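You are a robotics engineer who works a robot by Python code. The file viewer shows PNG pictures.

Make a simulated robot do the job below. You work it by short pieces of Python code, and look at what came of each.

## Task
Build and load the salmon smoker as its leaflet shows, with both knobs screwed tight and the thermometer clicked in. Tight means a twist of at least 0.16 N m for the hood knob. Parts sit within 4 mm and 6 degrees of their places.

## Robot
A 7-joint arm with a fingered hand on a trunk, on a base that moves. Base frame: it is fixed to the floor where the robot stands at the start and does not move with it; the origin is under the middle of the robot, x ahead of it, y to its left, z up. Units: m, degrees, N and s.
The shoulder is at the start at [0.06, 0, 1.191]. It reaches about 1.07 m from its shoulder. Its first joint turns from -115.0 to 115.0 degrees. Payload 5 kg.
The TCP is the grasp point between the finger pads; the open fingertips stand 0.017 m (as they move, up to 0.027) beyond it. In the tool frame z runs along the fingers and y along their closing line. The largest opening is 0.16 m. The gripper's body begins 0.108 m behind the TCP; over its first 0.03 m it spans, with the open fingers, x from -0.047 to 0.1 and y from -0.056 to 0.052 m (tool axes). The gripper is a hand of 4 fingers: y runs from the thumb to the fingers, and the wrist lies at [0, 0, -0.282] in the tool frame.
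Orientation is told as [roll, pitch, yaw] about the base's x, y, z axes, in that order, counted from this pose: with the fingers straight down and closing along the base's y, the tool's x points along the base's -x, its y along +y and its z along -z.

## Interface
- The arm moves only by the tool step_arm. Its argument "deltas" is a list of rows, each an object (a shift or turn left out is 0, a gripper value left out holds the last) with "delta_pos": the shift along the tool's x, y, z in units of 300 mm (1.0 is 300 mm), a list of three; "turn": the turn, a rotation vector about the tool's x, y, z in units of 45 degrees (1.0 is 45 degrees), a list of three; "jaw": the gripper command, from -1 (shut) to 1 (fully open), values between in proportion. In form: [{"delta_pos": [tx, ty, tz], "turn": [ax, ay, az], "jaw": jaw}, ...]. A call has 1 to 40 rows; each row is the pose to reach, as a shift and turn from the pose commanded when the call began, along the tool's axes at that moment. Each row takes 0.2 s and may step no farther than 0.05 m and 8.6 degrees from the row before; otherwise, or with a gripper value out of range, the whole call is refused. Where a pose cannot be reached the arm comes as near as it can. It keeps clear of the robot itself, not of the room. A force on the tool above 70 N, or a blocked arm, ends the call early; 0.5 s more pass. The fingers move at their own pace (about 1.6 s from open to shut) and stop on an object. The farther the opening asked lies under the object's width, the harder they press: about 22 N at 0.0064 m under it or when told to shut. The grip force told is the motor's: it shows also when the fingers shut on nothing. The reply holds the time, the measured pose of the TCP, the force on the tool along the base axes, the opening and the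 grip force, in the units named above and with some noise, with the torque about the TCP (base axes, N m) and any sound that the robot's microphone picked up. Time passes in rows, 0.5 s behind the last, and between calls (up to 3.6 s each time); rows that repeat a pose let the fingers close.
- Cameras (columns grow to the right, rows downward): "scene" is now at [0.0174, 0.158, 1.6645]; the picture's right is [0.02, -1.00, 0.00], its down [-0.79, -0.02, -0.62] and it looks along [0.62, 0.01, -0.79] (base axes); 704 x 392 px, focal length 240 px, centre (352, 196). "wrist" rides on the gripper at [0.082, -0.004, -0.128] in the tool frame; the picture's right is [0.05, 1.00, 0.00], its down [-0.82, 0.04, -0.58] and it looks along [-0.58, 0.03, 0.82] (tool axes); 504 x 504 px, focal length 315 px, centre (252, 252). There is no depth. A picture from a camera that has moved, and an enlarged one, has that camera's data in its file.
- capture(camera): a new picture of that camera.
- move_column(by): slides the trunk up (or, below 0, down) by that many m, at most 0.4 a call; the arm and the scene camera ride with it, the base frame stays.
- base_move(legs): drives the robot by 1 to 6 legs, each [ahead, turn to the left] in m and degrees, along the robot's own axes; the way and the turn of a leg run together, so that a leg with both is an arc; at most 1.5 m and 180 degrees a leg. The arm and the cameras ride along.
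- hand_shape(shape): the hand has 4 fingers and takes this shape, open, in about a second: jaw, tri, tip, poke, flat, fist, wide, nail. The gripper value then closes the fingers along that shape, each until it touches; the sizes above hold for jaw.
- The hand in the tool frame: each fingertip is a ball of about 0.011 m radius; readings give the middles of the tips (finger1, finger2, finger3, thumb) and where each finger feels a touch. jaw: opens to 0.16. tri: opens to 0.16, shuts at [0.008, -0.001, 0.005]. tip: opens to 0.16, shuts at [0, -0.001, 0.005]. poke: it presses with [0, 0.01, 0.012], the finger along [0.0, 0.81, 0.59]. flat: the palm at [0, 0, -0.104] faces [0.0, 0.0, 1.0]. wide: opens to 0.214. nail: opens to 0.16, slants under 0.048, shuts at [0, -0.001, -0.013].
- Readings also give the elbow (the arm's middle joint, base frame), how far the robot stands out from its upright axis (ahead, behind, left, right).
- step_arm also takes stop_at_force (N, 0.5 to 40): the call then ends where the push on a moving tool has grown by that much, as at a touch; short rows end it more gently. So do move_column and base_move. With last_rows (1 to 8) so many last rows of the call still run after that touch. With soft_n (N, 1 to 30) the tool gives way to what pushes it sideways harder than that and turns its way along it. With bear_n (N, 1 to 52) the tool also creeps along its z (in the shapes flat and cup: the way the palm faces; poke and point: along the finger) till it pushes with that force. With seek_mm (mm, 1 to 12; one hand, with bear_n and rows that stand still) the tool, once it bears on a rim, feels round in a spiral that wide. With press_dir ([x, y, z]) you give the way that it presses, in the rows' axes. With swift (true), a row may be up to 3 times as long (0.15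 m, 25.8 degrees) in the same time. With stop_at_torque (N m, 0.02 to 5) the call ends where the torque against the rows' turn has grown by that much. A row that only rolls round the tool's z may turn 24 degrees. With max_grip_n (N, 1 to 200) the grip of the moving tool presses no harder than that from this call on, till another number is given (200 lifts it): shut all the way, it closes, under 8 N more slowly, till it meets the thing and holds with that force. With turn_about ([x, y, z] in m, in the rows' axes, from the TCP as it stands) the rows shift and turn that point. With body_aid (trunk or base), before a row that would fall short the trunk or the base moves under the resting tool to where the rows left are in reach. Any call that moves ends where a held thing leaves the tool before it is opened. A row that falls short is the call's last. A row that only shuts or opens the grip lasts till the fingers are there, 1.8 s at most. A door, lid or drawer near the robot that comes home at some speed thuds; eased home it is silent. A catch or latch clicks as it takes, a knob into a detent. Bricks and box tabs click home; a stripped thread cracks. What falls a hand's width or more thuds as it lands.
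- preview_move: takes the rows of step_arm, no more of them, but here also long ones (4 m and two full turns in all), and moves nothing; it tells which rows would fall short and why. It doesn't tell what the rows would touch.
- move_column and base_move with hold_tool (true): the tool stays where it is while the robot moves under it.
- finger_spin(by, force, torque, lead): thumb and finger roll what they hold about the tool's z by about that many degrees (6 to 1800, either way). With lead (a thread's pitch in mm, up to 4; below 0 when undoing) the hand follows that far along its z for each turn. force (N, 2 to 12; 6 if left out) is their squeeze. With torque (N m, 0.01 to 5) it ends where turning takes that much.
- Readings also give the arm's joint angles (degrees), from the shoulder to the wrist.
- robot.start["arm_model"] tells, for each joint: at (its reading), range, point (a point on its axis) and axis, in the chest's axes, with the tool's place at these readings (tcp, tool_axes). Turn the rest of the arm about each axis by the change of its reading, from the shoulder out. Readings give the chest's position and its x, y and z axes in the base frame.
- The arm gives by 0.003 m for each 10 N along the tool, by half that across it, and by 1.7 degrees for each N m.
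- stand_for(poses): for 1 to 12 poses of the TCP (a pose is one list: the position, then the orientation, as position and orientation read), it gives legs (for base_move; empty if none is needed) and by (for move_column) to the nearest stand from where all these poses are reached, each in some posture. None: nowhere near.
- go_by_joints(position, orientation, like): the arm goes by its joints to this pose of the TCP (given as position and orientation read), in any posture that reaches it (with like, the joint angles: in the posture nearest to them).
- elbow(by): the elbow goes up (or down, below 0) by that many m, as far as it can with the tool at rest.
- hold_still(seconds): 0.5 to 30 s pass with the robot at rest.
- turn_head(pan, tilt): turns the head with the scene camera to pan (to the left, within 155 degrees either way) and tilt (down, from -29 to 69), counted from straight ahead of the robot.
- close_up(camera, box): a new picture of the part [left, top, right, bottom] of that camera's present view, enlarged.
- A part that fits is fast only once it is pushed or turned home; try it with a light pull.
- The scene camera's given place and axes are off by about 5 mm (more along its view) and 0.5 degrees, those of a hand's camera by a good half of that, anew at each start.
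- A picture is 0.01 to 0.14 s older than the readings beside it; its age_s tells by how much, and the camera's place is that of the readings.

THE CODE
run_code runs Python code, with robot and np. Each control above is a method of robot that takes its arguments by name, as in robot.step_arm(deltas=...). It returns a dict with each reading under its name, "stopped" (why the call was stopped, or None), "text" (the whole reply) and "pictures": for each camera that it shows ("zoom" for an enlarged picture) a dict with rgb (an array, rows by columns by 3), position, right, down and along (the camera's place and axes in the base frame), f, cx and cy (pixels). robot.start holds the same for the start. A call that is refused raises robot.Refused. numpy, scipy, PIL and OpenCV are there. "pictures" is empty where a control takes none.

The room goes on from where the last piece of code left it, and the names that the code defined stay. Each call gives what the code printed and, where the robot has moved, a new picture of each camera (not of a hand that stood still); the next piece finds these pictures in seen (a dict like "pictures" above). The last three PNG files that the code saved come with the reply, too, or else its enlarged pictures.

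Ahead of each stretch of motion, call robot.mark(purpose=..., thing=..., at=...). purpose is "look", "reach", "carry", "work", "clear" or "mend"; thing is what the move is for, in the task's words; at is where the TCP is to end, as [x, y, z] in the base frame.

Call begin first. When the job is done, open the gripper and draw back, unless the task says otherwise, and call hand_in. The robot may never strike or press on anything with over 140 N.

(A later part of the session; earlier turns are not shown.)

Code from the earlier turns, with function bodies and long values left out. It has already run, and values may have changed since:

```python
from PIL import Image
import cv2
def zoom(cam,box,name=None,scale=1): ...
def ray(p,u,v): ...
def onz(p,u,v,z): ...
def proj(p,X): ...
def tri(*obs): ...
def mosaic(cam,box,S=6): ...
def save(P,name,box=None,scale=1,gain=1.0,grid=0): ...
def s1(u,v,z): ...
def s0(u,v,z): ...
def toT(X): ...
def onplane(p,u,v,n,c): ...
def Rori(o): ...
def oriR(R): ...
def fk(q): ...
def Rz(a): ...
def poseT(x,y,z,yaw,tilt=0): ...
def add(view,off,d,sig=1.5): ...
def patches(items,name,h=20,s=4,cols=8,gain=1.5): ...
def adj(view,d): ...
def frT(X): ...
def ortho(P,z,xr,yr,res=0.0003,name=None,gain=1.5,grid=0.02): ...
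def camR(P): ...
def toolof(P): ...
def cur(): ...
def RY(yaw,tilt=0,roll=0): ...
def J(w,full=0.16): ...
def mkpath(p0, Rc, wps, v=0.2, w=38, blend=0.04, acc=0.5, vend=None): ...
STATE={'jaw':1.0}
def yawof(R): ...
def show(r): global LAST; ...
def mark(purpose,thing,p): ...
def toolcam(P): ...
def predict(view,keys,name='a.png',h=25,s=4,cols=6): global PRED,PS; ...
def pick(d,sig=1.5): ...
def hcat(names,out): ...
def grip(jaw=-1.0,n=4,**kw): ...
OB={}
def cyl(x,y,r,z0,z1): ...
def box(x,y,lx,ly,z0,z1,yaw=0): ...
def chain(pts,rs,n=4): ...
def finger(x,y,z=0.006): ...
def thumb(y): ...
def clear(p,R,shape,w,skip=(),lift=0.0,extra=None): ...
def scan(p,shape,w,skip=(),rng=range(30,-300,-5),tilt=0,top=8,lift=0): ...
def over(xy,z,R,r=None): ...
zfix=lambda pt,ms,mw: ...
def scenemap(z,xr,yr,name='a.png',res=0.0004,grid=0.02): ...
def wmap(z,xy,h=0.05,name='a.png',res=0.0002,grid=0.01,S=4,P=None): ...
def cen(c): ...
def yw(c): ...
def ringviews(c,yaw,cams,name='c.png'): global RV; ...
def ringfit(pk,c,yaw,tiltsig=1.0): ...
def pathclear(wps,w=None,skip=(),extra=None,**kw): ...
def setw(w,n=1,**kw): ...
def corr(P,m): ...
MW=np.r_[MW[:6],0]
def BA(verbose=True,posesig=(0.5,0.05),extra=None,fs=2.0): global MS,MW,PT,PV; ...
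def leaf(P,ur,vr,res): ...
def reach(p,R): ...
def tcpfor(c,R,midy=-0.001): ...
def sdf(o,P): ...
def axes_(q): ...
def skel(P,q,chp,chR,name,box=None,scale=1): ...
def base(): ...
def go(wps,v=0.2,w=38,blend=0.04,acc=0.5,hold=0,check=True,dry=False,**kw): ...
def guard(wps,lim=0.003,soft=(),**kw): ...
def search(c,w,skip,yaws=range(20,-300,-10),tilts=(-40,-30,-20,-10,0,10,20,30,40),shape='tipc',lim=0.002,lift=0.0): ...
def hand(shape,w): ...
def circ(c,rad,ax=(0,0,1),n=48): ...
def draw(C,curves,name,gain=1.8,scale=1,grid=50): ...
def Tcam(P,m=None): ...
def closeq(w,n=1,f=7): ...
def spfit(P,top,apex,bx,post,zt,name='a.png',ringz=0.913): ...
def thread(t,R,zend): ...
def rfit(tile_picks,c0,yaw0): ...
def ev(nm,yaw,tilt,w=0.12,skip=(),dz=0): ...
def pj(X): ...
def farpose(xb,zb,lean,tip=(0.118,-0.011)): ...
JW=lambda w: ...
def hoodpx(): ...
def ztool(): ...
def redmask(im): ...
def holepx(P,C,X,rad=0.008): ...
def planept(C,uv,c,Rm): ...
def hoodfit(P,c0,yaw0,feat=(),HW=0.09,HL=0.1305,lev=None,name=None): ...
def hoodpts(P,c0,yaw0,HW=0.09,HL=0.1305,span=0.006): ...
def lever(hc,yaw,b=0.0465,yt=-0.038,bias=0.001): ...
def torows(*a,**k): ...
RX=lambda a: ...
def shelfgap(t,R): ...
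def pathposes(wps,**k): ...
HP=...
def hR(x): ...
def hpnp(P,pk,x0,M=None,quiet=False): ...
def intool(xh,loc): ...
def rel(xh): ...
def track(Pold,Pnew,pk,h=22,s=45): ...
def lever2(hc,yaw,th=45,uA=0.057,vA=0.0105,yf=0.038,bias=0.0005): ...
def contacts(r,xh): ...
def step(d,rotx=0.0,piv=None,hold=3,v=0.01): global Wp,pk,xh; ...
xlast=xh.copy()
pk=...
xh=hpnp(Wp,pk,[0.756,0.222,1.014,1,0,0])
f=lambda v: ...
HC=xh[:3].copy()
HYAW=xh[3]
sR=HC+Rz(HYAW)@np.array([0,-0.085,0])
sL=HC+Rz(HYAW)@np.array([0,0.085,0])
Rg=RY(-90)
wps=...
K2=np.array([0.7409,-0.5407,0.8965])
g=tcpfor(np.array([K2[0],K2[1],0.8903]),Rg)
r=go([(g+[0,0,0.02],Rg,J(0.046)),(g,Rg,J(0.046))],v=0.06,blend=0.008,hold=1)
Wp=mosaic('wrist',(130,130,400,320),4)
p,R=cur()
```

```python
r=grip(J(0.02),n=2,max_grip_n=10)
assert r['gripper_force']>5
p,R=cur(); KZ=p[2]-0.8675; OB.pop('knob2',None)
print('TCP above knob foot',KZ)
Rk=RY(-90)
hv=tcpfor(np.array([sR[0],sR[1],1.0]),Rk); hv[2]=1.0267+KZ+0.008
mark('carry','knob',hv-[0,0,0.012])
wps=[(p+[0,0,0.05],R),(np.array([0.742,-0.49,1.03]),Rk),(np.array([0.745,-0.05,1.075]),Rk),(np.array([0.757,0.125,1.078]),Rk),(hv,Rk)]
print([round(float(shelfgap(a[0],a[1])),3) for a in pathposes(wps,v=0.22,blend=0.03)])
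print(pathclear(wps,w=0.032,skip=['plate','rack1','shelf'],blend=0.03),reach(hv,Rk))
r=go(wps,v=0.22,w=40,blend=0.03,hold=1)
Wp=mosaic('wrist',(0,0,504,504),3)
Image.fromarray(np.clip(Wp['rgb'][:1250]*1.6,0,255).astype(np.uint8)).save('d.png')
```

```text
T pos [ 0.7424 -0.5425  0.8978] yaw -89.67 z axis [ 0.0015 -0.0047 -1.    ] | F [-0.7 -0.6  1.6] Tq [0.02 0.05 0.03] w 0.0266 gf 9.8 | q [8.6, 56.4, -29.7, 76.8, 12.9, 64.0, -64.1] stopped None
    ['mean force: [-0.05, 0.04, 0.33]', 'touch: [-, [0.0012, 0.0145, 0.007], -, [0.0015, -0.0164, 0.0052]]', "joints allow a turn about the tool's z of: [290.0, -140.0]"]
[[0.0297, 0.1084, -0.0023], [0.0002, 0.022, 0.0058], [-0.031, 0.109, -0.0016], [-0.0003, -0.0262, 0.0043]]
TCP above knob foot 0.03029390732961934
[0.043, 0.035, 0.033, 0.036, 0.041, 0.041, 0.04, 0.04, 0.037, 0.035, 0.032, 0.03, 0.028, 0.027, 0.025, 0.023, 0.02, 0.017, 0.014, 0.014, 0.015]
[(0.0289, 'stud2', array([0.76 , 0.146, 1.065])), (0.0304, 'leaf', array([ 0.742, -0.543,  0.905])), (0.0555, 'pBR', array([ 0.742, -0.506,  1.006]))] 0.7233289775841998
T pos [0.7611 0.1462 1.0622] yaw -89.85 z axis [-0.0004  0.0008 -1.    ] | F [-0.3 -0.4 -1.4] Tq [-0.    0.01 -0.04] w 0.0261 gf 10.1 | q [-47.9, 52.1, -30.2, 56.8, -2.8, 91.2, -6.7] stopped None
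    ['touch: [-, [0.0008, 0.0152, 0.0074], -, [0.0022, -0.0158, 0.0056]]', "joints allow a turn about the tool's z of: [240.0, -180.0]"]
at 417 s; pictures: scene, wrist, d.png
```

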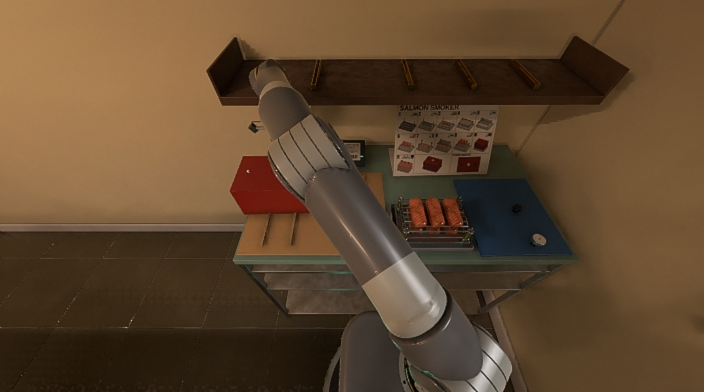

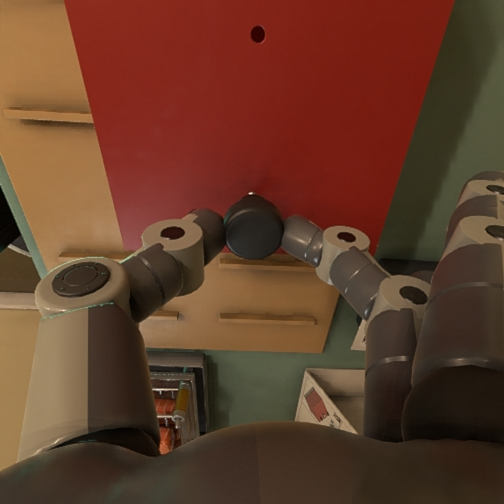

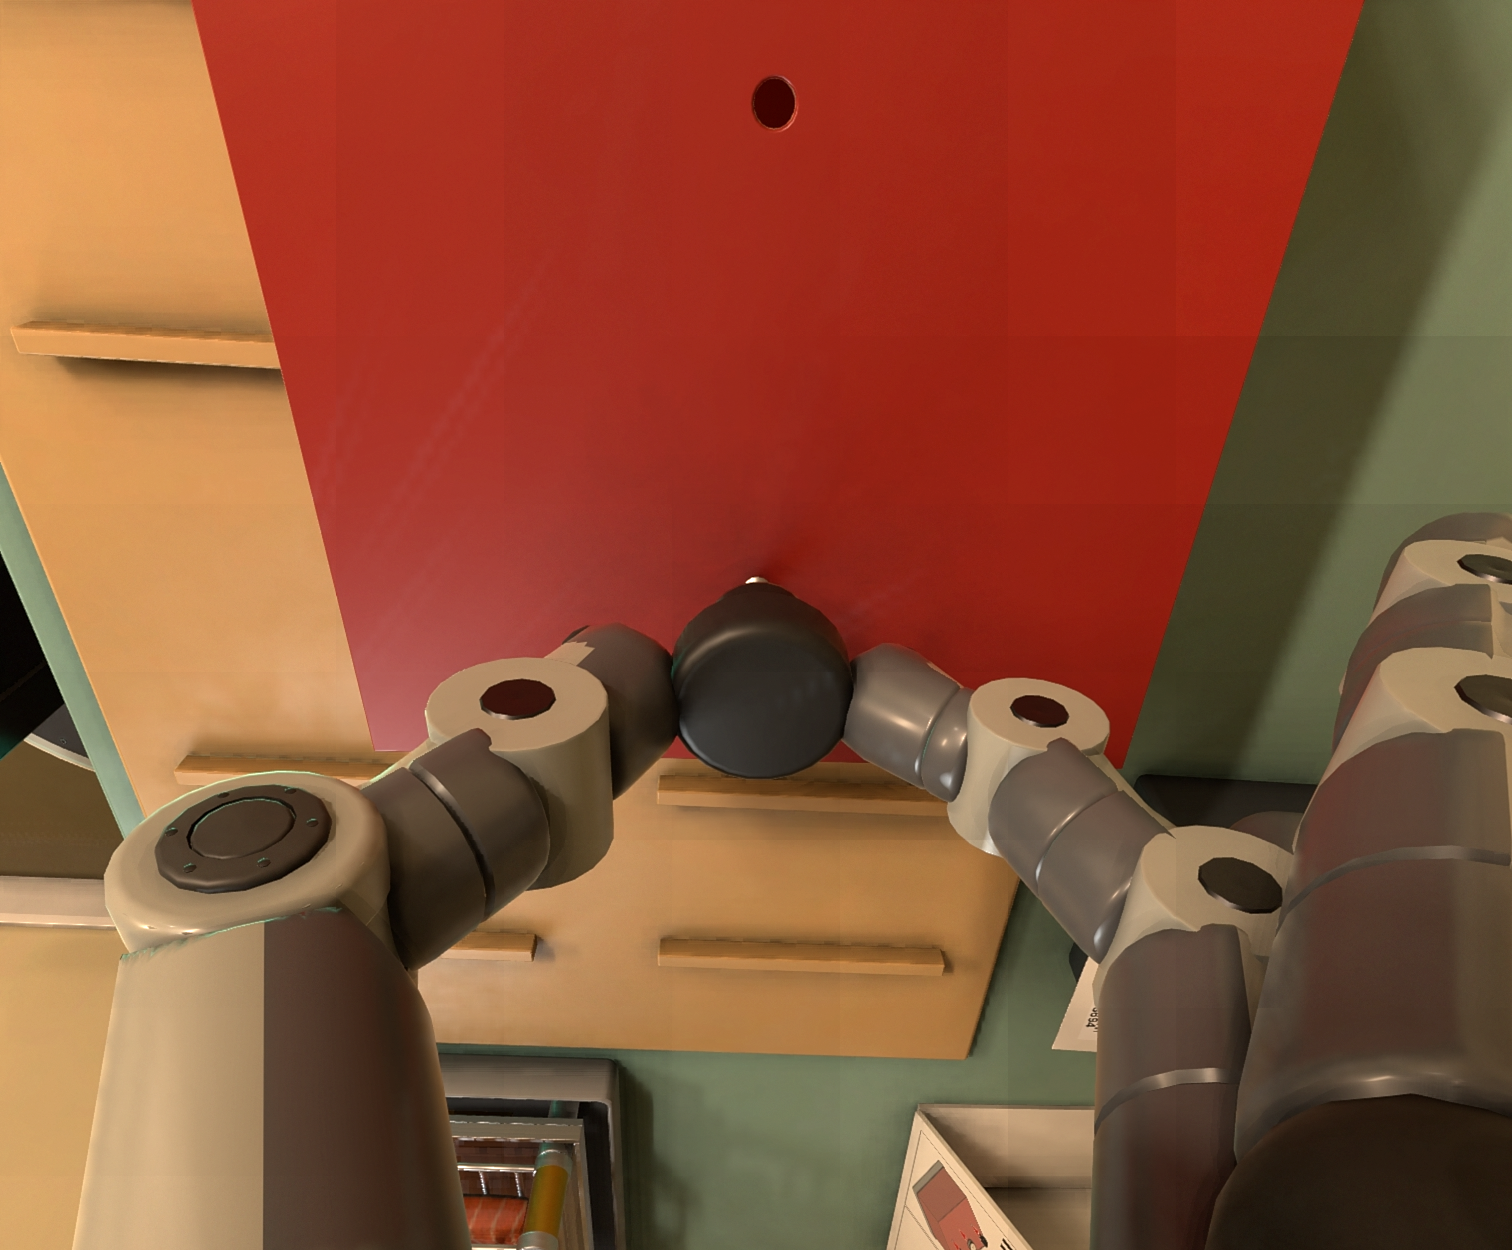

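```python
xh=hpnp(Wp,{'hole':(775,103),'FR':(373,751),'BR':(1124,766)},[*HC,HYAW,0,0])
C=corr(Wp,MW)
for k_,uv in (('hole',(775,103)),('FR',(373,751)),('BR',(1124,766))): print(k_,toT(onz(C,*uv,1.0143)))
Wz=mosaic('wrist',(205,175,305,275),6)
p,R=cur()
def knobdraw(P,c,name='a.png',ax=np.array([0,0,1.]),stud=None,gain=2.2):
    C=corr(P,MW); im=cv2.resize(np.clip(P['rgb']*gain,0,255).astype(np.uint8),None,fx=1.5,fy=1.5,interpolation=cv2.INTER_CUBIC)
    e1=np.cross(ax,[0,1,0]); e1/=np.linalg.norm(e1); e2=np.cross(ax,e1)
    def ring(c,rad,col):
        for t in np.linspace(0,2*np.pi,48,endpoint=False):
            u=(np.array(proj(C,frT(c+rad*(np.cos(t)*e1+np.sin(t)*e2))))[:2]+0.5)*1.5-0.5; cv2.circle(im,(int(round(u[0])),int(round(u[1]))),1,col,-1)
    ring(c-ax*0.0012,0.0157,(0,255,255)); ring(c-ax*0.011,0.0157,(255,255,0)); ring(c-ax*0.029,0.0088,(0,255,0))
    if stud is not None: ring(stud,0.003,(255,0,255))
    Image.fromarray(im).save(name)
kc=np.array([p[0]-0.0012,p[1]+0.001,p[2]-0.0012])
st=xh[:3]+hR(xh)@np.array([0,-0.085,0]); print('stud',st,'knob guess',kc)
knobdraw(Wz,kc,stud=np.array([st[0],st[1],1.0143]))
```

```text
hood [0.7574 0.2315 1.0309 1.425  7.3422 0.1568] res {'hole': [-0.0, -0.0], 'FR': [-0.0, 0.0], 'BR': [0.0, 0.0]}
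hole [0.7578 0.2314 1.0143]
FR [0.6706 0.0998 1.0143]
BR [0.8504 0.1046 1.0143]
stud [0.7595 0.1472 1.02  ] knob guess [0.7599 0.1472 1.061 ]
at 417 s; pictures: a.png
```

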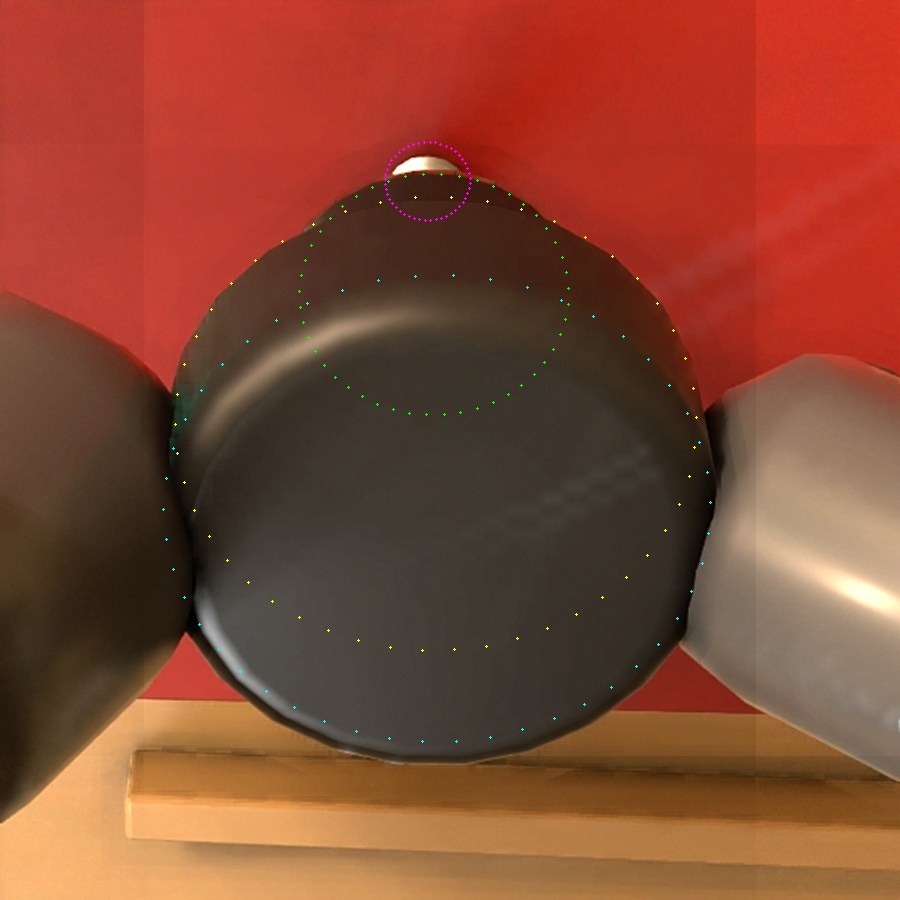

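```python
xh=np.array([0.7578,0.2314,1.0138,1.5,0,0]); HC=xh[:3].copy(); HYAW=1.5
p,R=cur(); STATE['aim']=None
r=go([(p+[-0.0004,0.0002,-0.003],R),(p+[-0.0004,0.0002,-0.017],R)],v=0.012,blend=0.001,stop_at_force=3)
print(r['text'][:500])
p,R=cur(); print('foot above hood top',p[2]-KZ-1.0138)
Wz=mosaic('wrist',(205,175,305,275),6)
knobdraw(Wz,np.array([p[0]-0.001,p[1]-0.0002,p[2]-0.0012]),stud=np.array([0.7596,0.1463,1.0138]))
```

```text
T pos [0.7602 0.147  1.0531] yaw -89.78 z axis [ 0.003   0.0023 -1.    ] | F [-0.2  0.1  1.4] Tq [ 0.02 -0.02 -0.01] w 0.0268 gf 10.1 | q [-48.0, 52.4, -29.9, 57.9, -2.0, 89.3, -6.1] stopped stopped in row 9: the force on the tool changed by as much as was asked; the commanded pose now lies on the row's line, as far along as the tool got
    ['touch: [-, [0.0015, 0.0149, 0.0065], -, [0.0025, -0.0157, 0.0042]]', "joints allow a turn about the tool's z of: [240.0, -180.0]", "stopped in row 9: the force on the tool changed by as much as was asked; the commanded pose now lies on the row's line, as far along as the tool got"]
clock: 419.7
position: [0.5836, 0.5067, 1.0522]
orientation: [0.1, 0.2, -59.7]
contact_force: [-0.2, 0.0, 1.4]
ft_torque: [0.03, -0.01, -0.01]
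grip_width: 0.0268
gripper_force: 10.1
shape: tip
fingertips: [[0.0299, 0.106, -0.0001], [0.0002, 0.022, 0.0058], [-0.0298, 0.0995, 0.0036], [-0.0003, -0.0262, 0.0043]]
touch: [-, [0.0015, 0.0149, 0.0065], -, [0.0025, -0.0157, 0.0042]]
joint angles: [-48.0, 52.4, -29.9, 57.9, -2.0, 89.3, -6.1]
elbow: [0.3518, 0.1982, 1.3985]
joints allow a turn about the 
foot above hood top 0.009034234356336546
at 420 s; pictures: scene, wrist, a.png
```

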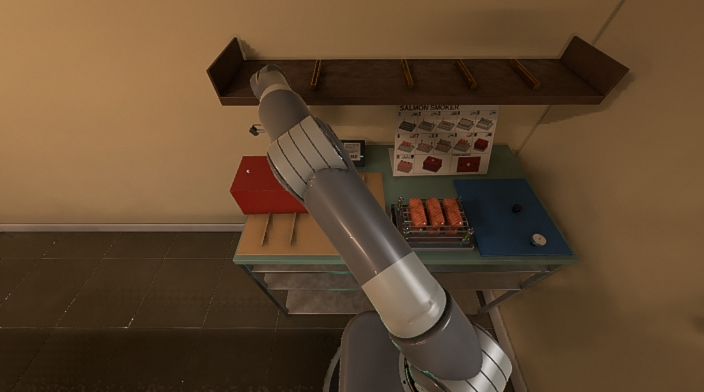

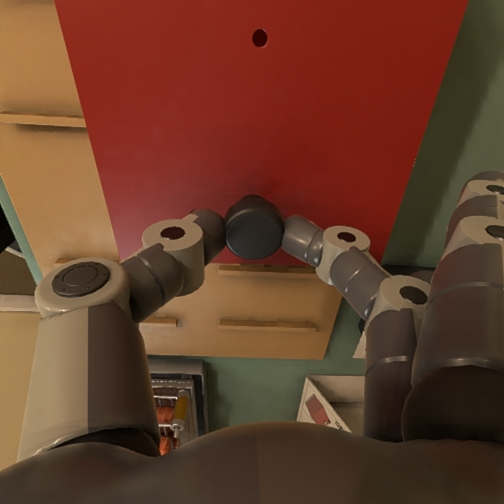

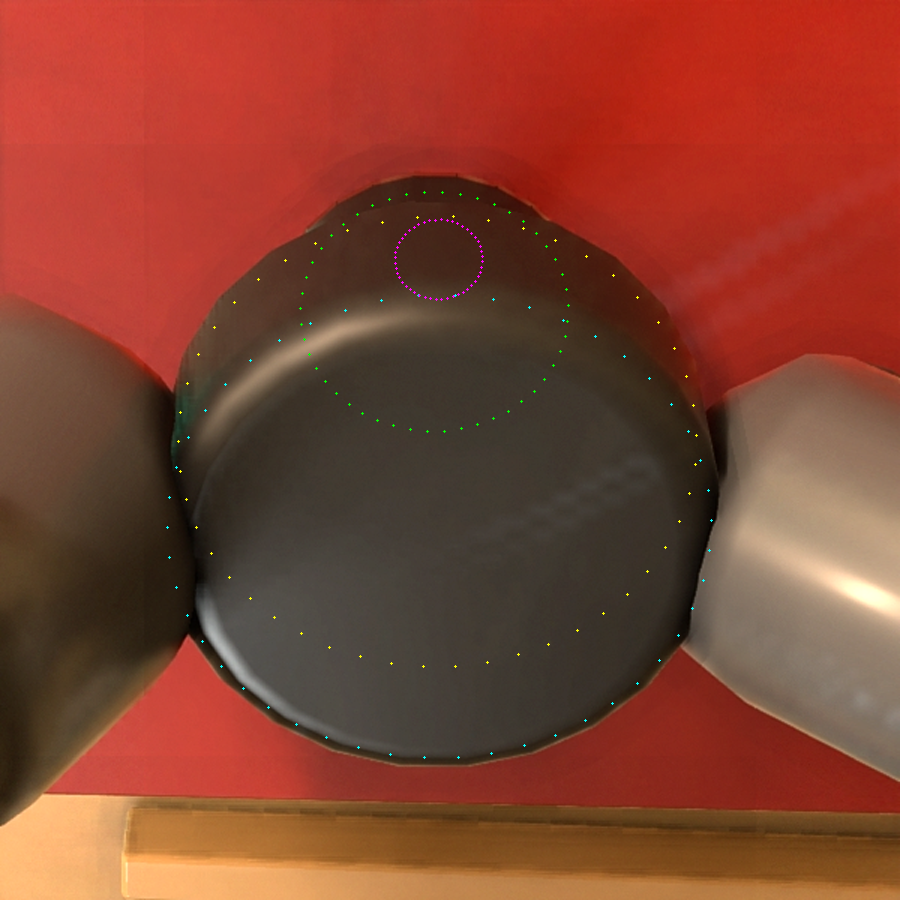

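```python
mark('work','knob',p-[0,0,0.003])
r=robot.finger_spin(by=360,force=6,lead=1.0,torque=0.08); STATE['aim']=None
print(r['text'])
p,R=cur(); print(p)
Wz=mosaic('wrist',(205,175,305,275),6)
knobdraw(Wz,np.array([0.7596,0.1463,1.0138+0.029+0.008]),stud=np.array([0.7596,0.1463,1.0138]))
```

```text
clock: 440.0
position: [0.5842, 0.5072, 1.0491]
orientation: [-0.2, -0.1, 120.2]
contact_force: [-1.2, 0.2, -0.2]
mean force: [0.35, -0.18, 0.08]
ft_torque: [0.01, 0.0, 0.01]
grip_width: 0.0353
gripper_force: 0.1
shape: tip
fingertips: [[0.0288, 0.1238, -0.0134], [0.0003, 0.0293, 0.0072], [-0.0304, 0.124, -0.0143], [0.0001, -0.0309, 0.0047]]
joint angles: [-63.1, 70.7, -78.1, 58.5, 32.1, 109.8, 149.4]
elbow: [0.2832, 0.2505, 1.314]
trunk travel left (down, up): [-0.8, 0.19]
robot x, y, heading: [0.2007, -0.1433, 28.4]
stands out: [0.732, 0.302, 0.457, 0.345]
chest position: [0.2018, -0.1463, 1.192]
chest axes: [[0.8795, 0.4759, -0.0001], [-0.4759, 0.8795, -0.0003], [-0.0001, 0.0003, 1.0]]
head pan, tilt: [1.1, 52.0]
fingers rolled: 360.0
strokes: 3
[0.7596 0.1458 1.0495]
at 440 s; pictures: scene, wrist, a.png
```

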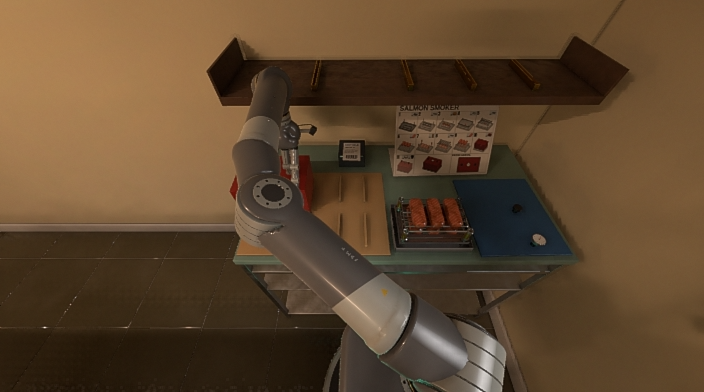

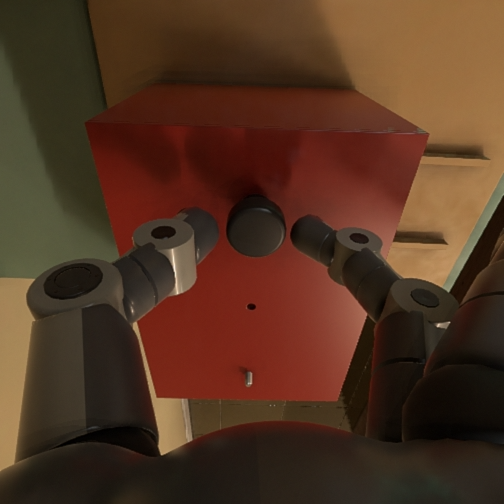

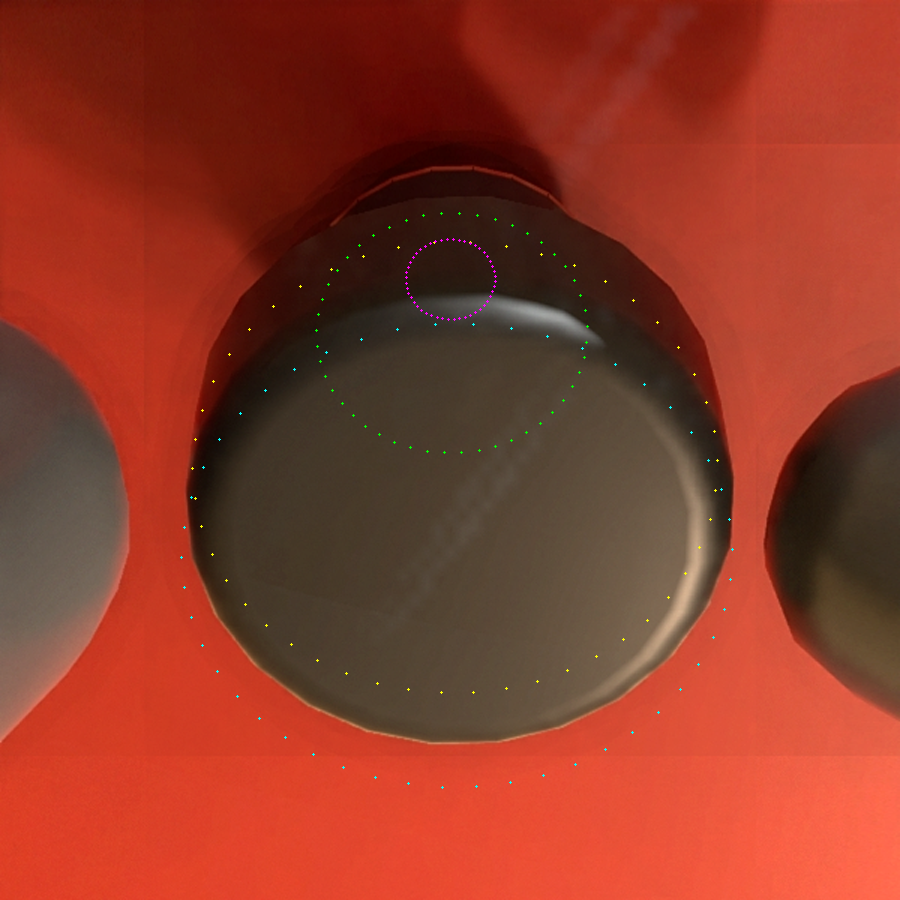

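```python
Wp=mosaic('wrist',(0,0,504,504),3)
Image.fromarray(np.clip(Wp['rgb'][:1300]*1.6,0,255).astype(np.uint8)).save('d.png')
Sx=mosaic('scene',(225,60,345,220),6)
Image.fromarray(np.clip(Sx['rgb']*1.5,0,255).astype(np.uint8)).save('a.png')
```

```text
at 440 s; pictures: d.png, a.png
```

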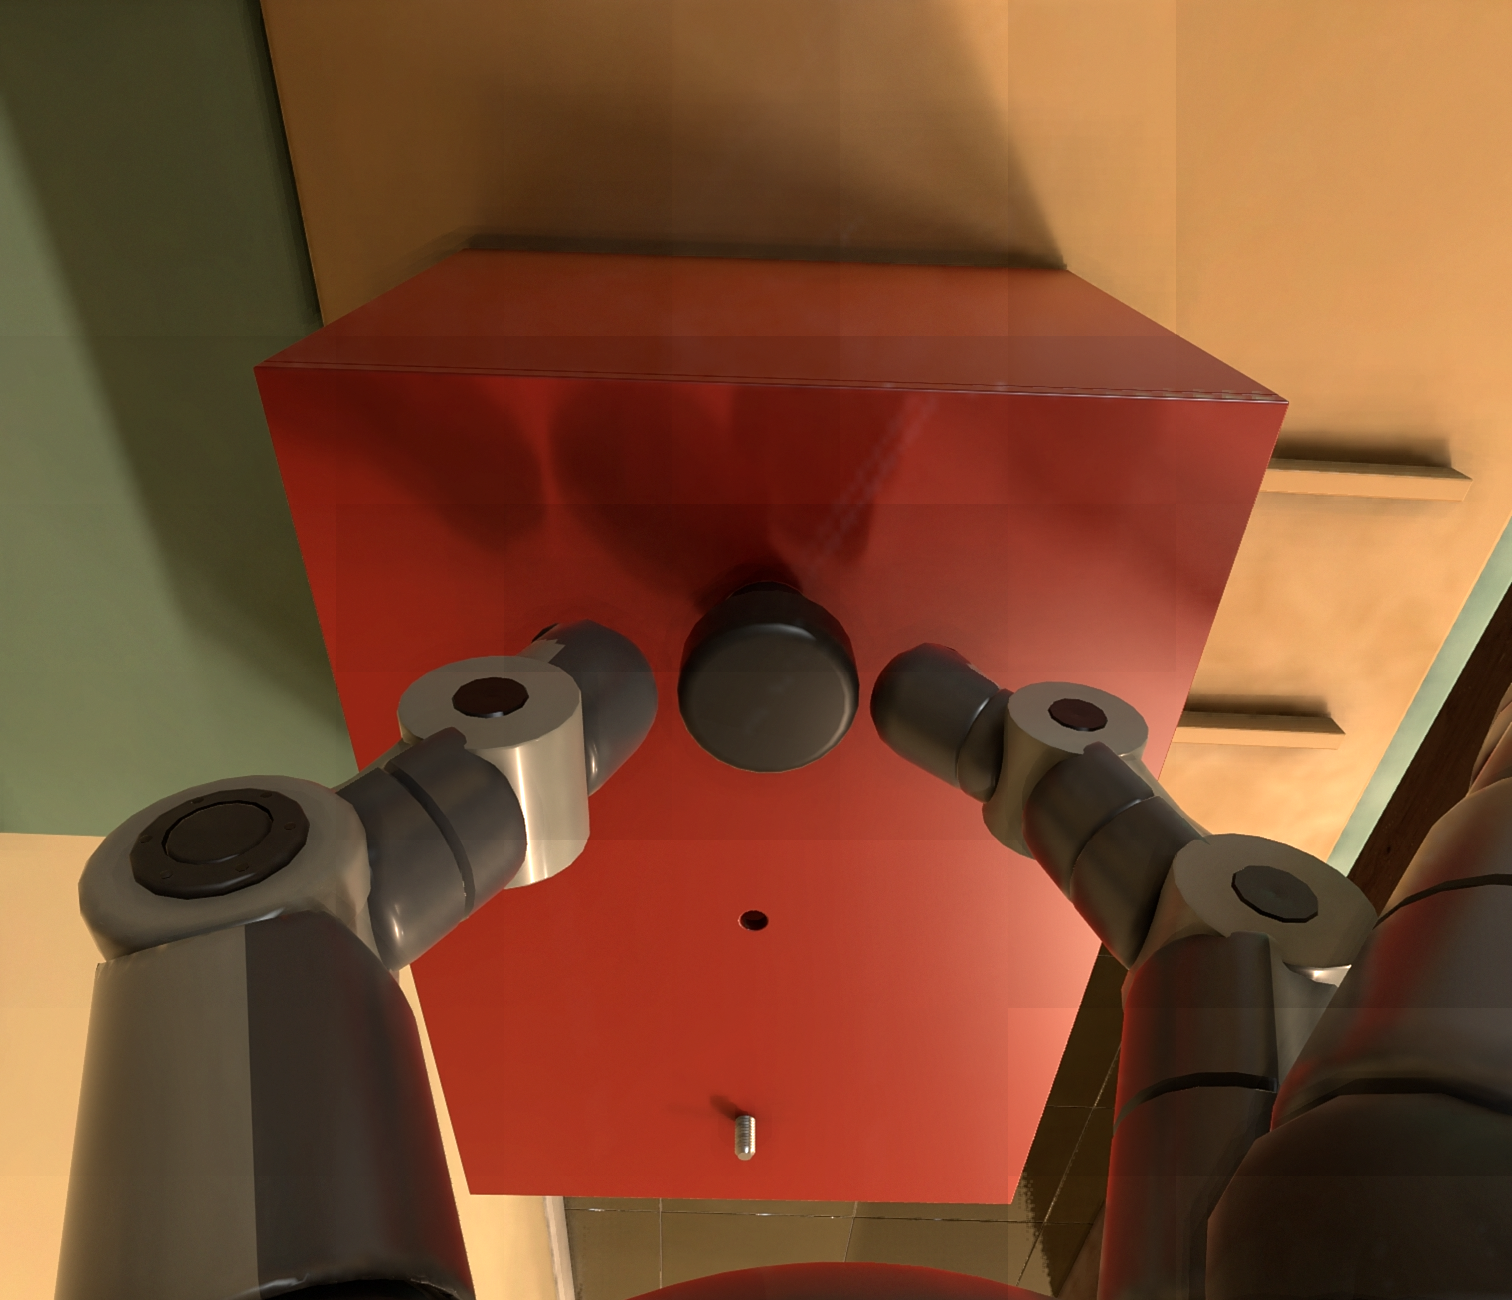

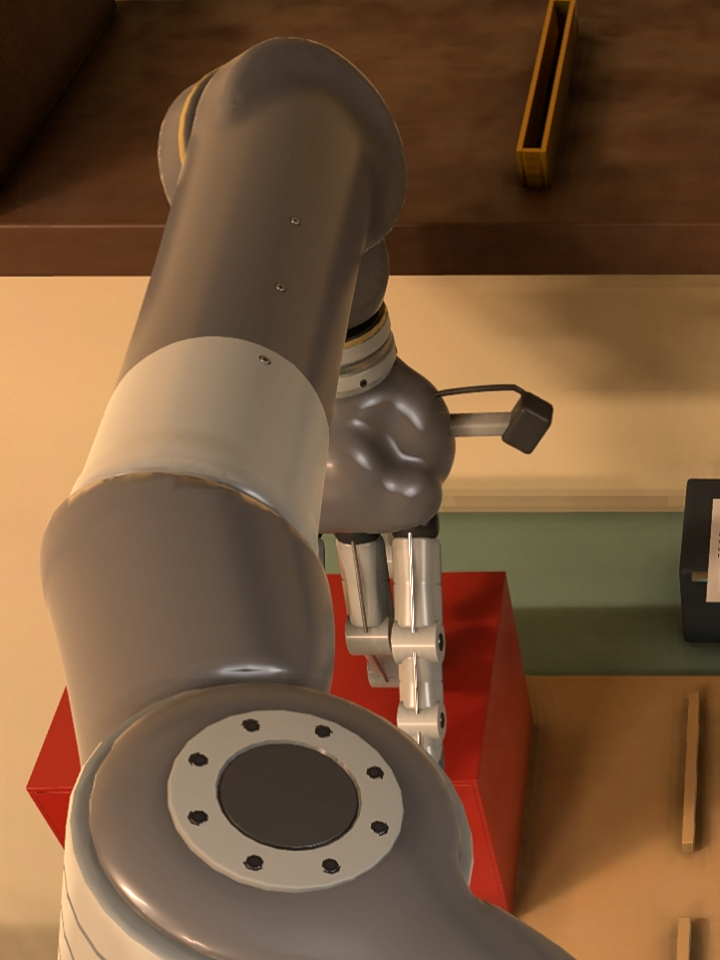

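```python
pk={'BR':(255,368),'FR':(1288,403),'bBR':(466,249),'bFR':(1067,268),'BL':(470,1194),'FL':(1012,1203),'hole':(752.5,920),'sL':(744,1155)}
xh=hpnp(Wp,pk,xh)
st=xh[:3]+hR(xh)@np.array([0,-0.085,0]); print('stud',st)
def knobh(P,uv_far,st,rad=0.0159,dz=0.0012):
    # height of the knob's top from the silhouette point farthest from the camera
    C=corr(P,MW); cp=toT(np.array(C['position']))
    for z in np.arange(st[2]+0.025,st[2]+0.045,0.0001):
        q_=toT(onz(C,*uv_far,z-dz))
        if np.linalg.norm(q_[:2]-st[:2])<rad: return z-st[2]
print('top above hood',knobh(Wp,(767,771.5),st))
knobdraw(Wz,st+[0,0,knobh(Wp,(767,771.5),st)],stud=st)
```

```text
hood [ 0.7578  0.2315  1.0142  1.0294 -0.0319  0.2081] res {'BR': [-0.7, 0.2], 'FR': [-0.2, -0.7], 'bBR': [0.7, -1.2], 'bFR': [-0.6, 1.0], 'BL': [1.5, -0.5], 'FL': [-2.3, 0.3], 'hole': [1.0, 0.1], 'sL': [0.8, 1.3]}
stud [0.7594 0.1465 1.0143]
top above hood 0.03119999999999923
at 440 s; pictures: a.png
```

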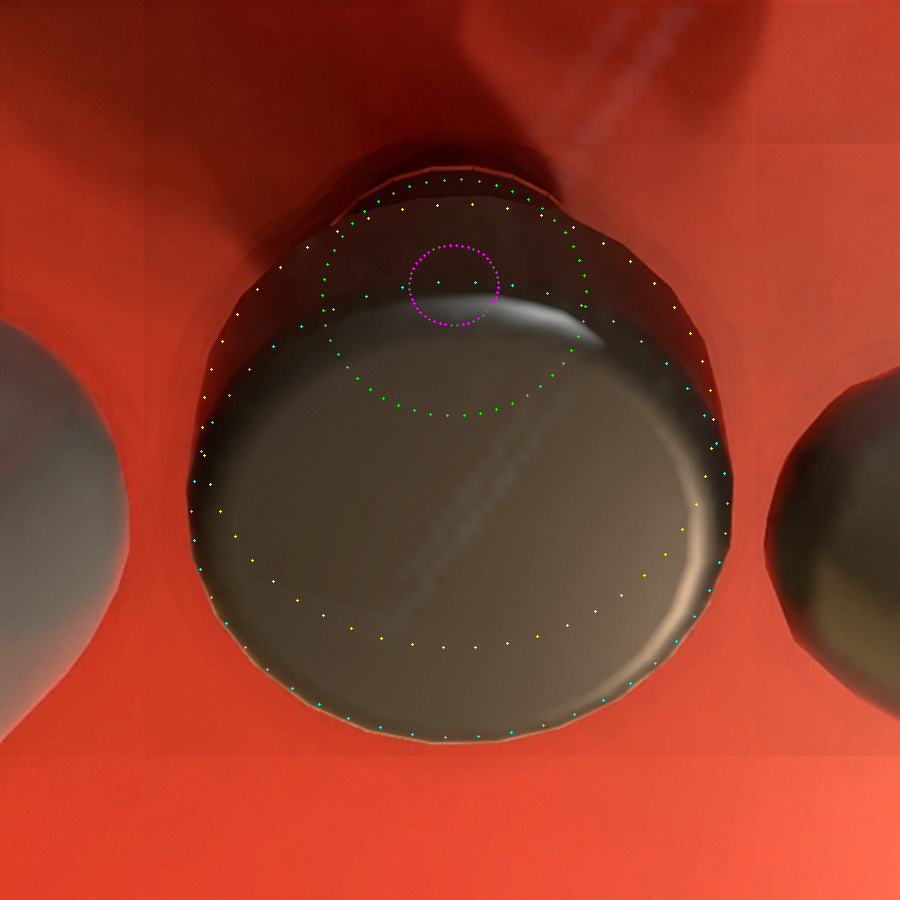

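```python
def rollrows(ang,jaw,d=(0,0,0),step=22,first=0):
    n=int(np.ceil(abs(ang)/step))+1
    t=np.linspace(0,1,n+1)[1:]; 
    # eased ends
    s=np.cumsum(np.r_[0.5,np.ones(n-2),0.5]); s=s/s[-1]
    dp=[float(x/0.3) for x in d]
    return [{'delta_pos':dp,'turn':[0,0,0],'jaw':jaw}]*first+[{'delta_pos':dp,'turn':[0,0,float(ang*x/45)],'jaw':jaw} for x in s]
p,R=cur()
tgt=np.array([st[0],st[1],st[2]+0.0312-0.0062+0.005]); d=R.T@(tgt-p); print(d)
rows=rollrows(-300,J(0.042),d,first=1)
print(robot.preview_move(deltas=rows)['text'])
r=robot.step_arm(deltas=rows); STATE['jaw']=J(0.042); STATE['aim']=None; show(r); print(r['elbow'])
Wz=mosaic('wrist',(205,175,305,275),6)
knobdraw(Wz,st+[0,0,0.0312],stud=st)
```

```text
[-0.0007  0.0002  0.0052]
every row is in reach
fingertips at the last pose, as now bent (base frame): [[0.462, 0.543, 1.057], [0.559, 0.522, 1.037], [0.492, 0.595, 1.06], [0.611, 0.492, 1.04]]
T pos [0.7593 0.1473 1.0452] yaw 29.98 z axis [ 0.0023  0.0039 -1.    ] | F [ 0.4  0.3 -0.2] Tq [-0.    0.06  0.01] w 0.0404 gf 0.1 | q [-37.8, 49.8, -8.4, 58.6, -17.9, 85.4, -116.2] stopped None
    ["joints allow a turn about the tool's z of: [360.0, -60.0]"]
[0.3868, 0.1756, 1.4137]
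at 444 s; pictures: scene, wrist, a.png
```

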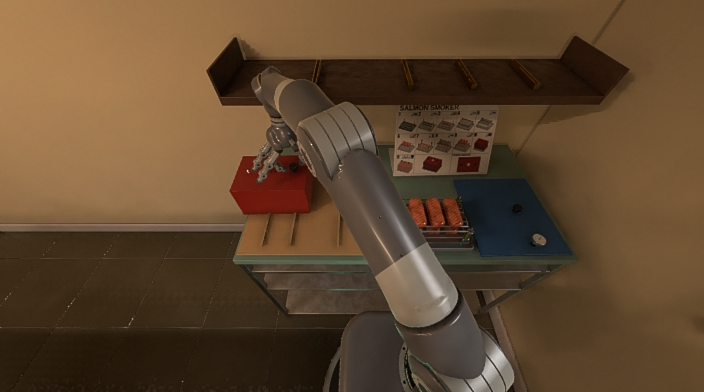

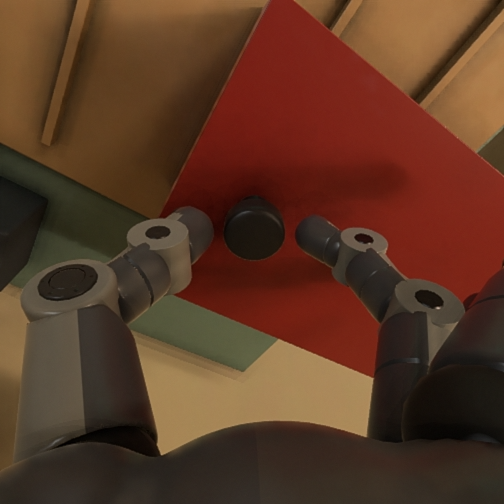

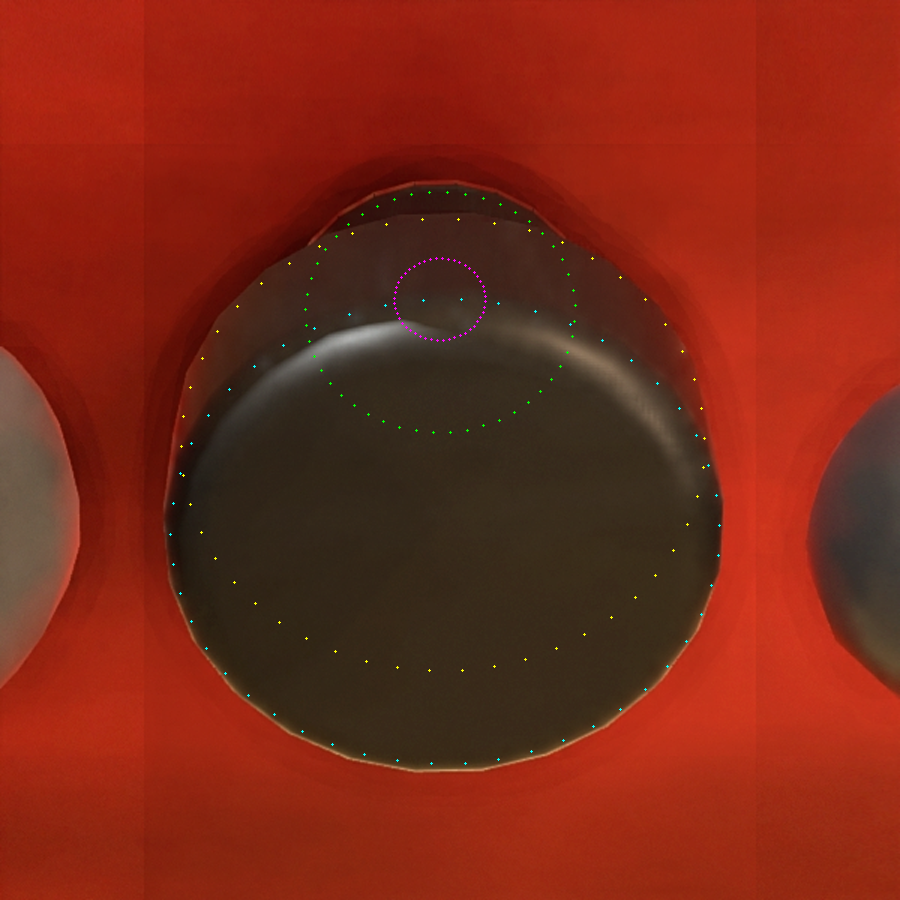

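```python
r=grip(J(0.02),n=2,max_grip_n=8)
y0=yawof(cur()[1])
rows=rollrows(270,J(0.02),step=15)
r=robot.step_arm(deltas=rows,stop_at_torque=0.07); STATE['aim']=None; show(r); print(r['text'][:420]); print('turned',(y0-yawof(cur()[1]))%360)
Wz=mosaic('wrist',(205,175,305,275),6)
knobdraw(Wz,st+[0,0,0.0312],stud=st)
```

```text
T pos [0.7591 0.1475 1.0448] yaw 29.91 z axis [ 0.0004  0.0062 -1.    ] | F [ 0.9 -1.1  0.8] Tq [ 0.   -0.04  0.03] w 0.0276 gf 8.6 | q [-37.9, 49.7, -8.4, 58.8, -17.8, 85.2, -116.0] stopped None
    ['mean force: [0.43, -0.14, 0.1]', 'touch: [-, [0.0005, 0.0146, 0.0076], -, [0.0007, -0.0164, 0.0049]]', "joints allow a turn about the tool's z of: [360.0, -60.0]"]
[[0.0301, 0.1053, -0.0004], [0.0005, 0.0227, 0.0052], [-0.0295, 0.1064, 0.0003], [-0.0001, -0.0256, 0.004]]
T pos [0.7573 0.1463 1.045 ] yaw -240.14 z axis [ 0.0005  0.0104 -0.9999] | F [ 0.2 -1.7 -0.1] Tq [ 0.01 -0.01  0.02] w 0.0261 gf 8.2 | q [-62.1, 66.9, -70.6, 59.1, 28.2, 104.4, 123.6] stopped None
    ['touch: [-, [-0.0004, 0.0156, 0.0068], -, [-0.0004, -0.015, 0.0054]]', "joints allow a turn about the tool's z of: [90.0, -330.0]"]
clock: 449.4
position: [0.5831, 0.508, 1.0441]
orientation: [-0.4, -0.3, 149.9]
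contact_force: [1.0, -1.4, -0.1]
ft_torque: [0.01, 0.0, 0.02]
grip_width: 0.0261
gripper_force: 8.2
shape: tip
fingertips: [[0.0299, 0.0954, 0.0034], [0.0005, 0.0227, 0.0052], [-0.0302, 0.1081, -0.0015], [-0.0001, -0.0256, 0.004]]
touch: [-, [-0.0004, 0.0156, 0.0068], -, [-0.0004, -0.015, 0.0054]]
joint angles: [-62.1, 66.9, -70.6, 59.1, 
turned 270.0528092250658
at 449 s; pictures: scene, wrist, a.png
```

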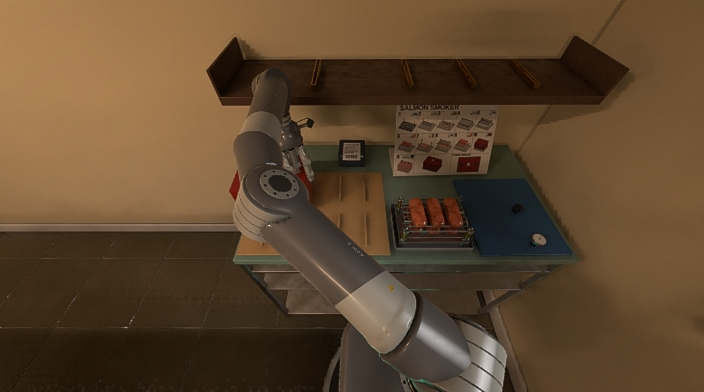

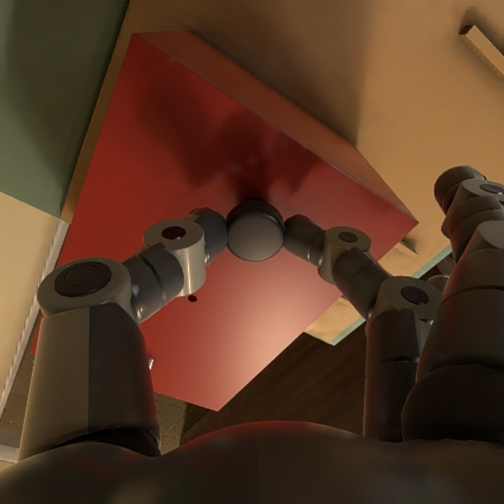

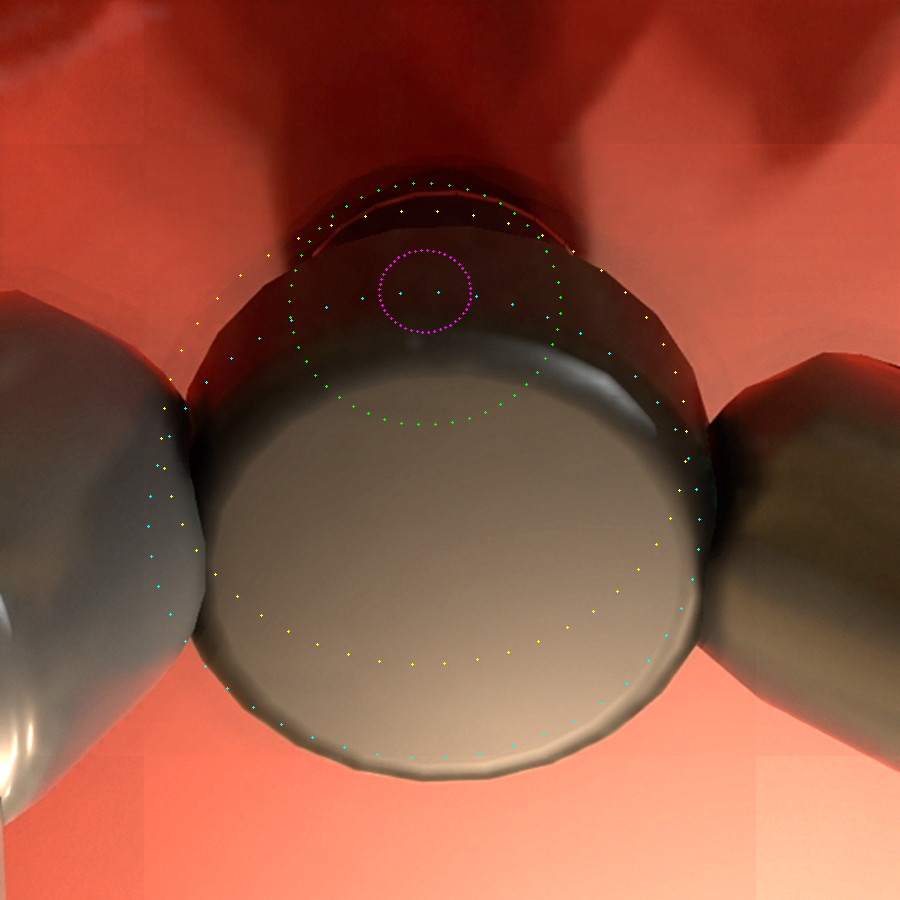

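```python
Wp=mosaic('wrist',(0,0,504,504),3)
Image.fromarray(np.clip(Wp['rgb'][:1300]*1.6,0,255).astype(np.uint8)).save('d.png')
p,R=cur()
rows=[{'delta_pos':[0,0,-x/0.3],'turn':[0,0,0],'jaw':J(0.02)} for x in (0.001,0.002,0.002,0.002)]
r=robot.step_arm(deltas=rows); show(r)
```

```text
T pos [0.758  0.1486 1.0446] yaw -239.88 z axis [-0.0008  0.0108 -0.9999] | F [-0.5 -0.7 -3. ] Tq [-0.04 -0.01  0.02] w 0.0259 gf 7.7 | q [-62.0, 66.9, -70.5, 58.9, 27.9, 104.5, 123.4] stopped None
    ['mean force: [0.7, -0.84, -2.61]', 'touch: [-, [0.0001, 0.015, 0.0065], -, [0.0, -0.0144, 0.0051]]', "joints allow a turn about the tool's z of: [90.0, -330.0]"]
at 450 s; pictures: scene, wrist, d.png
```

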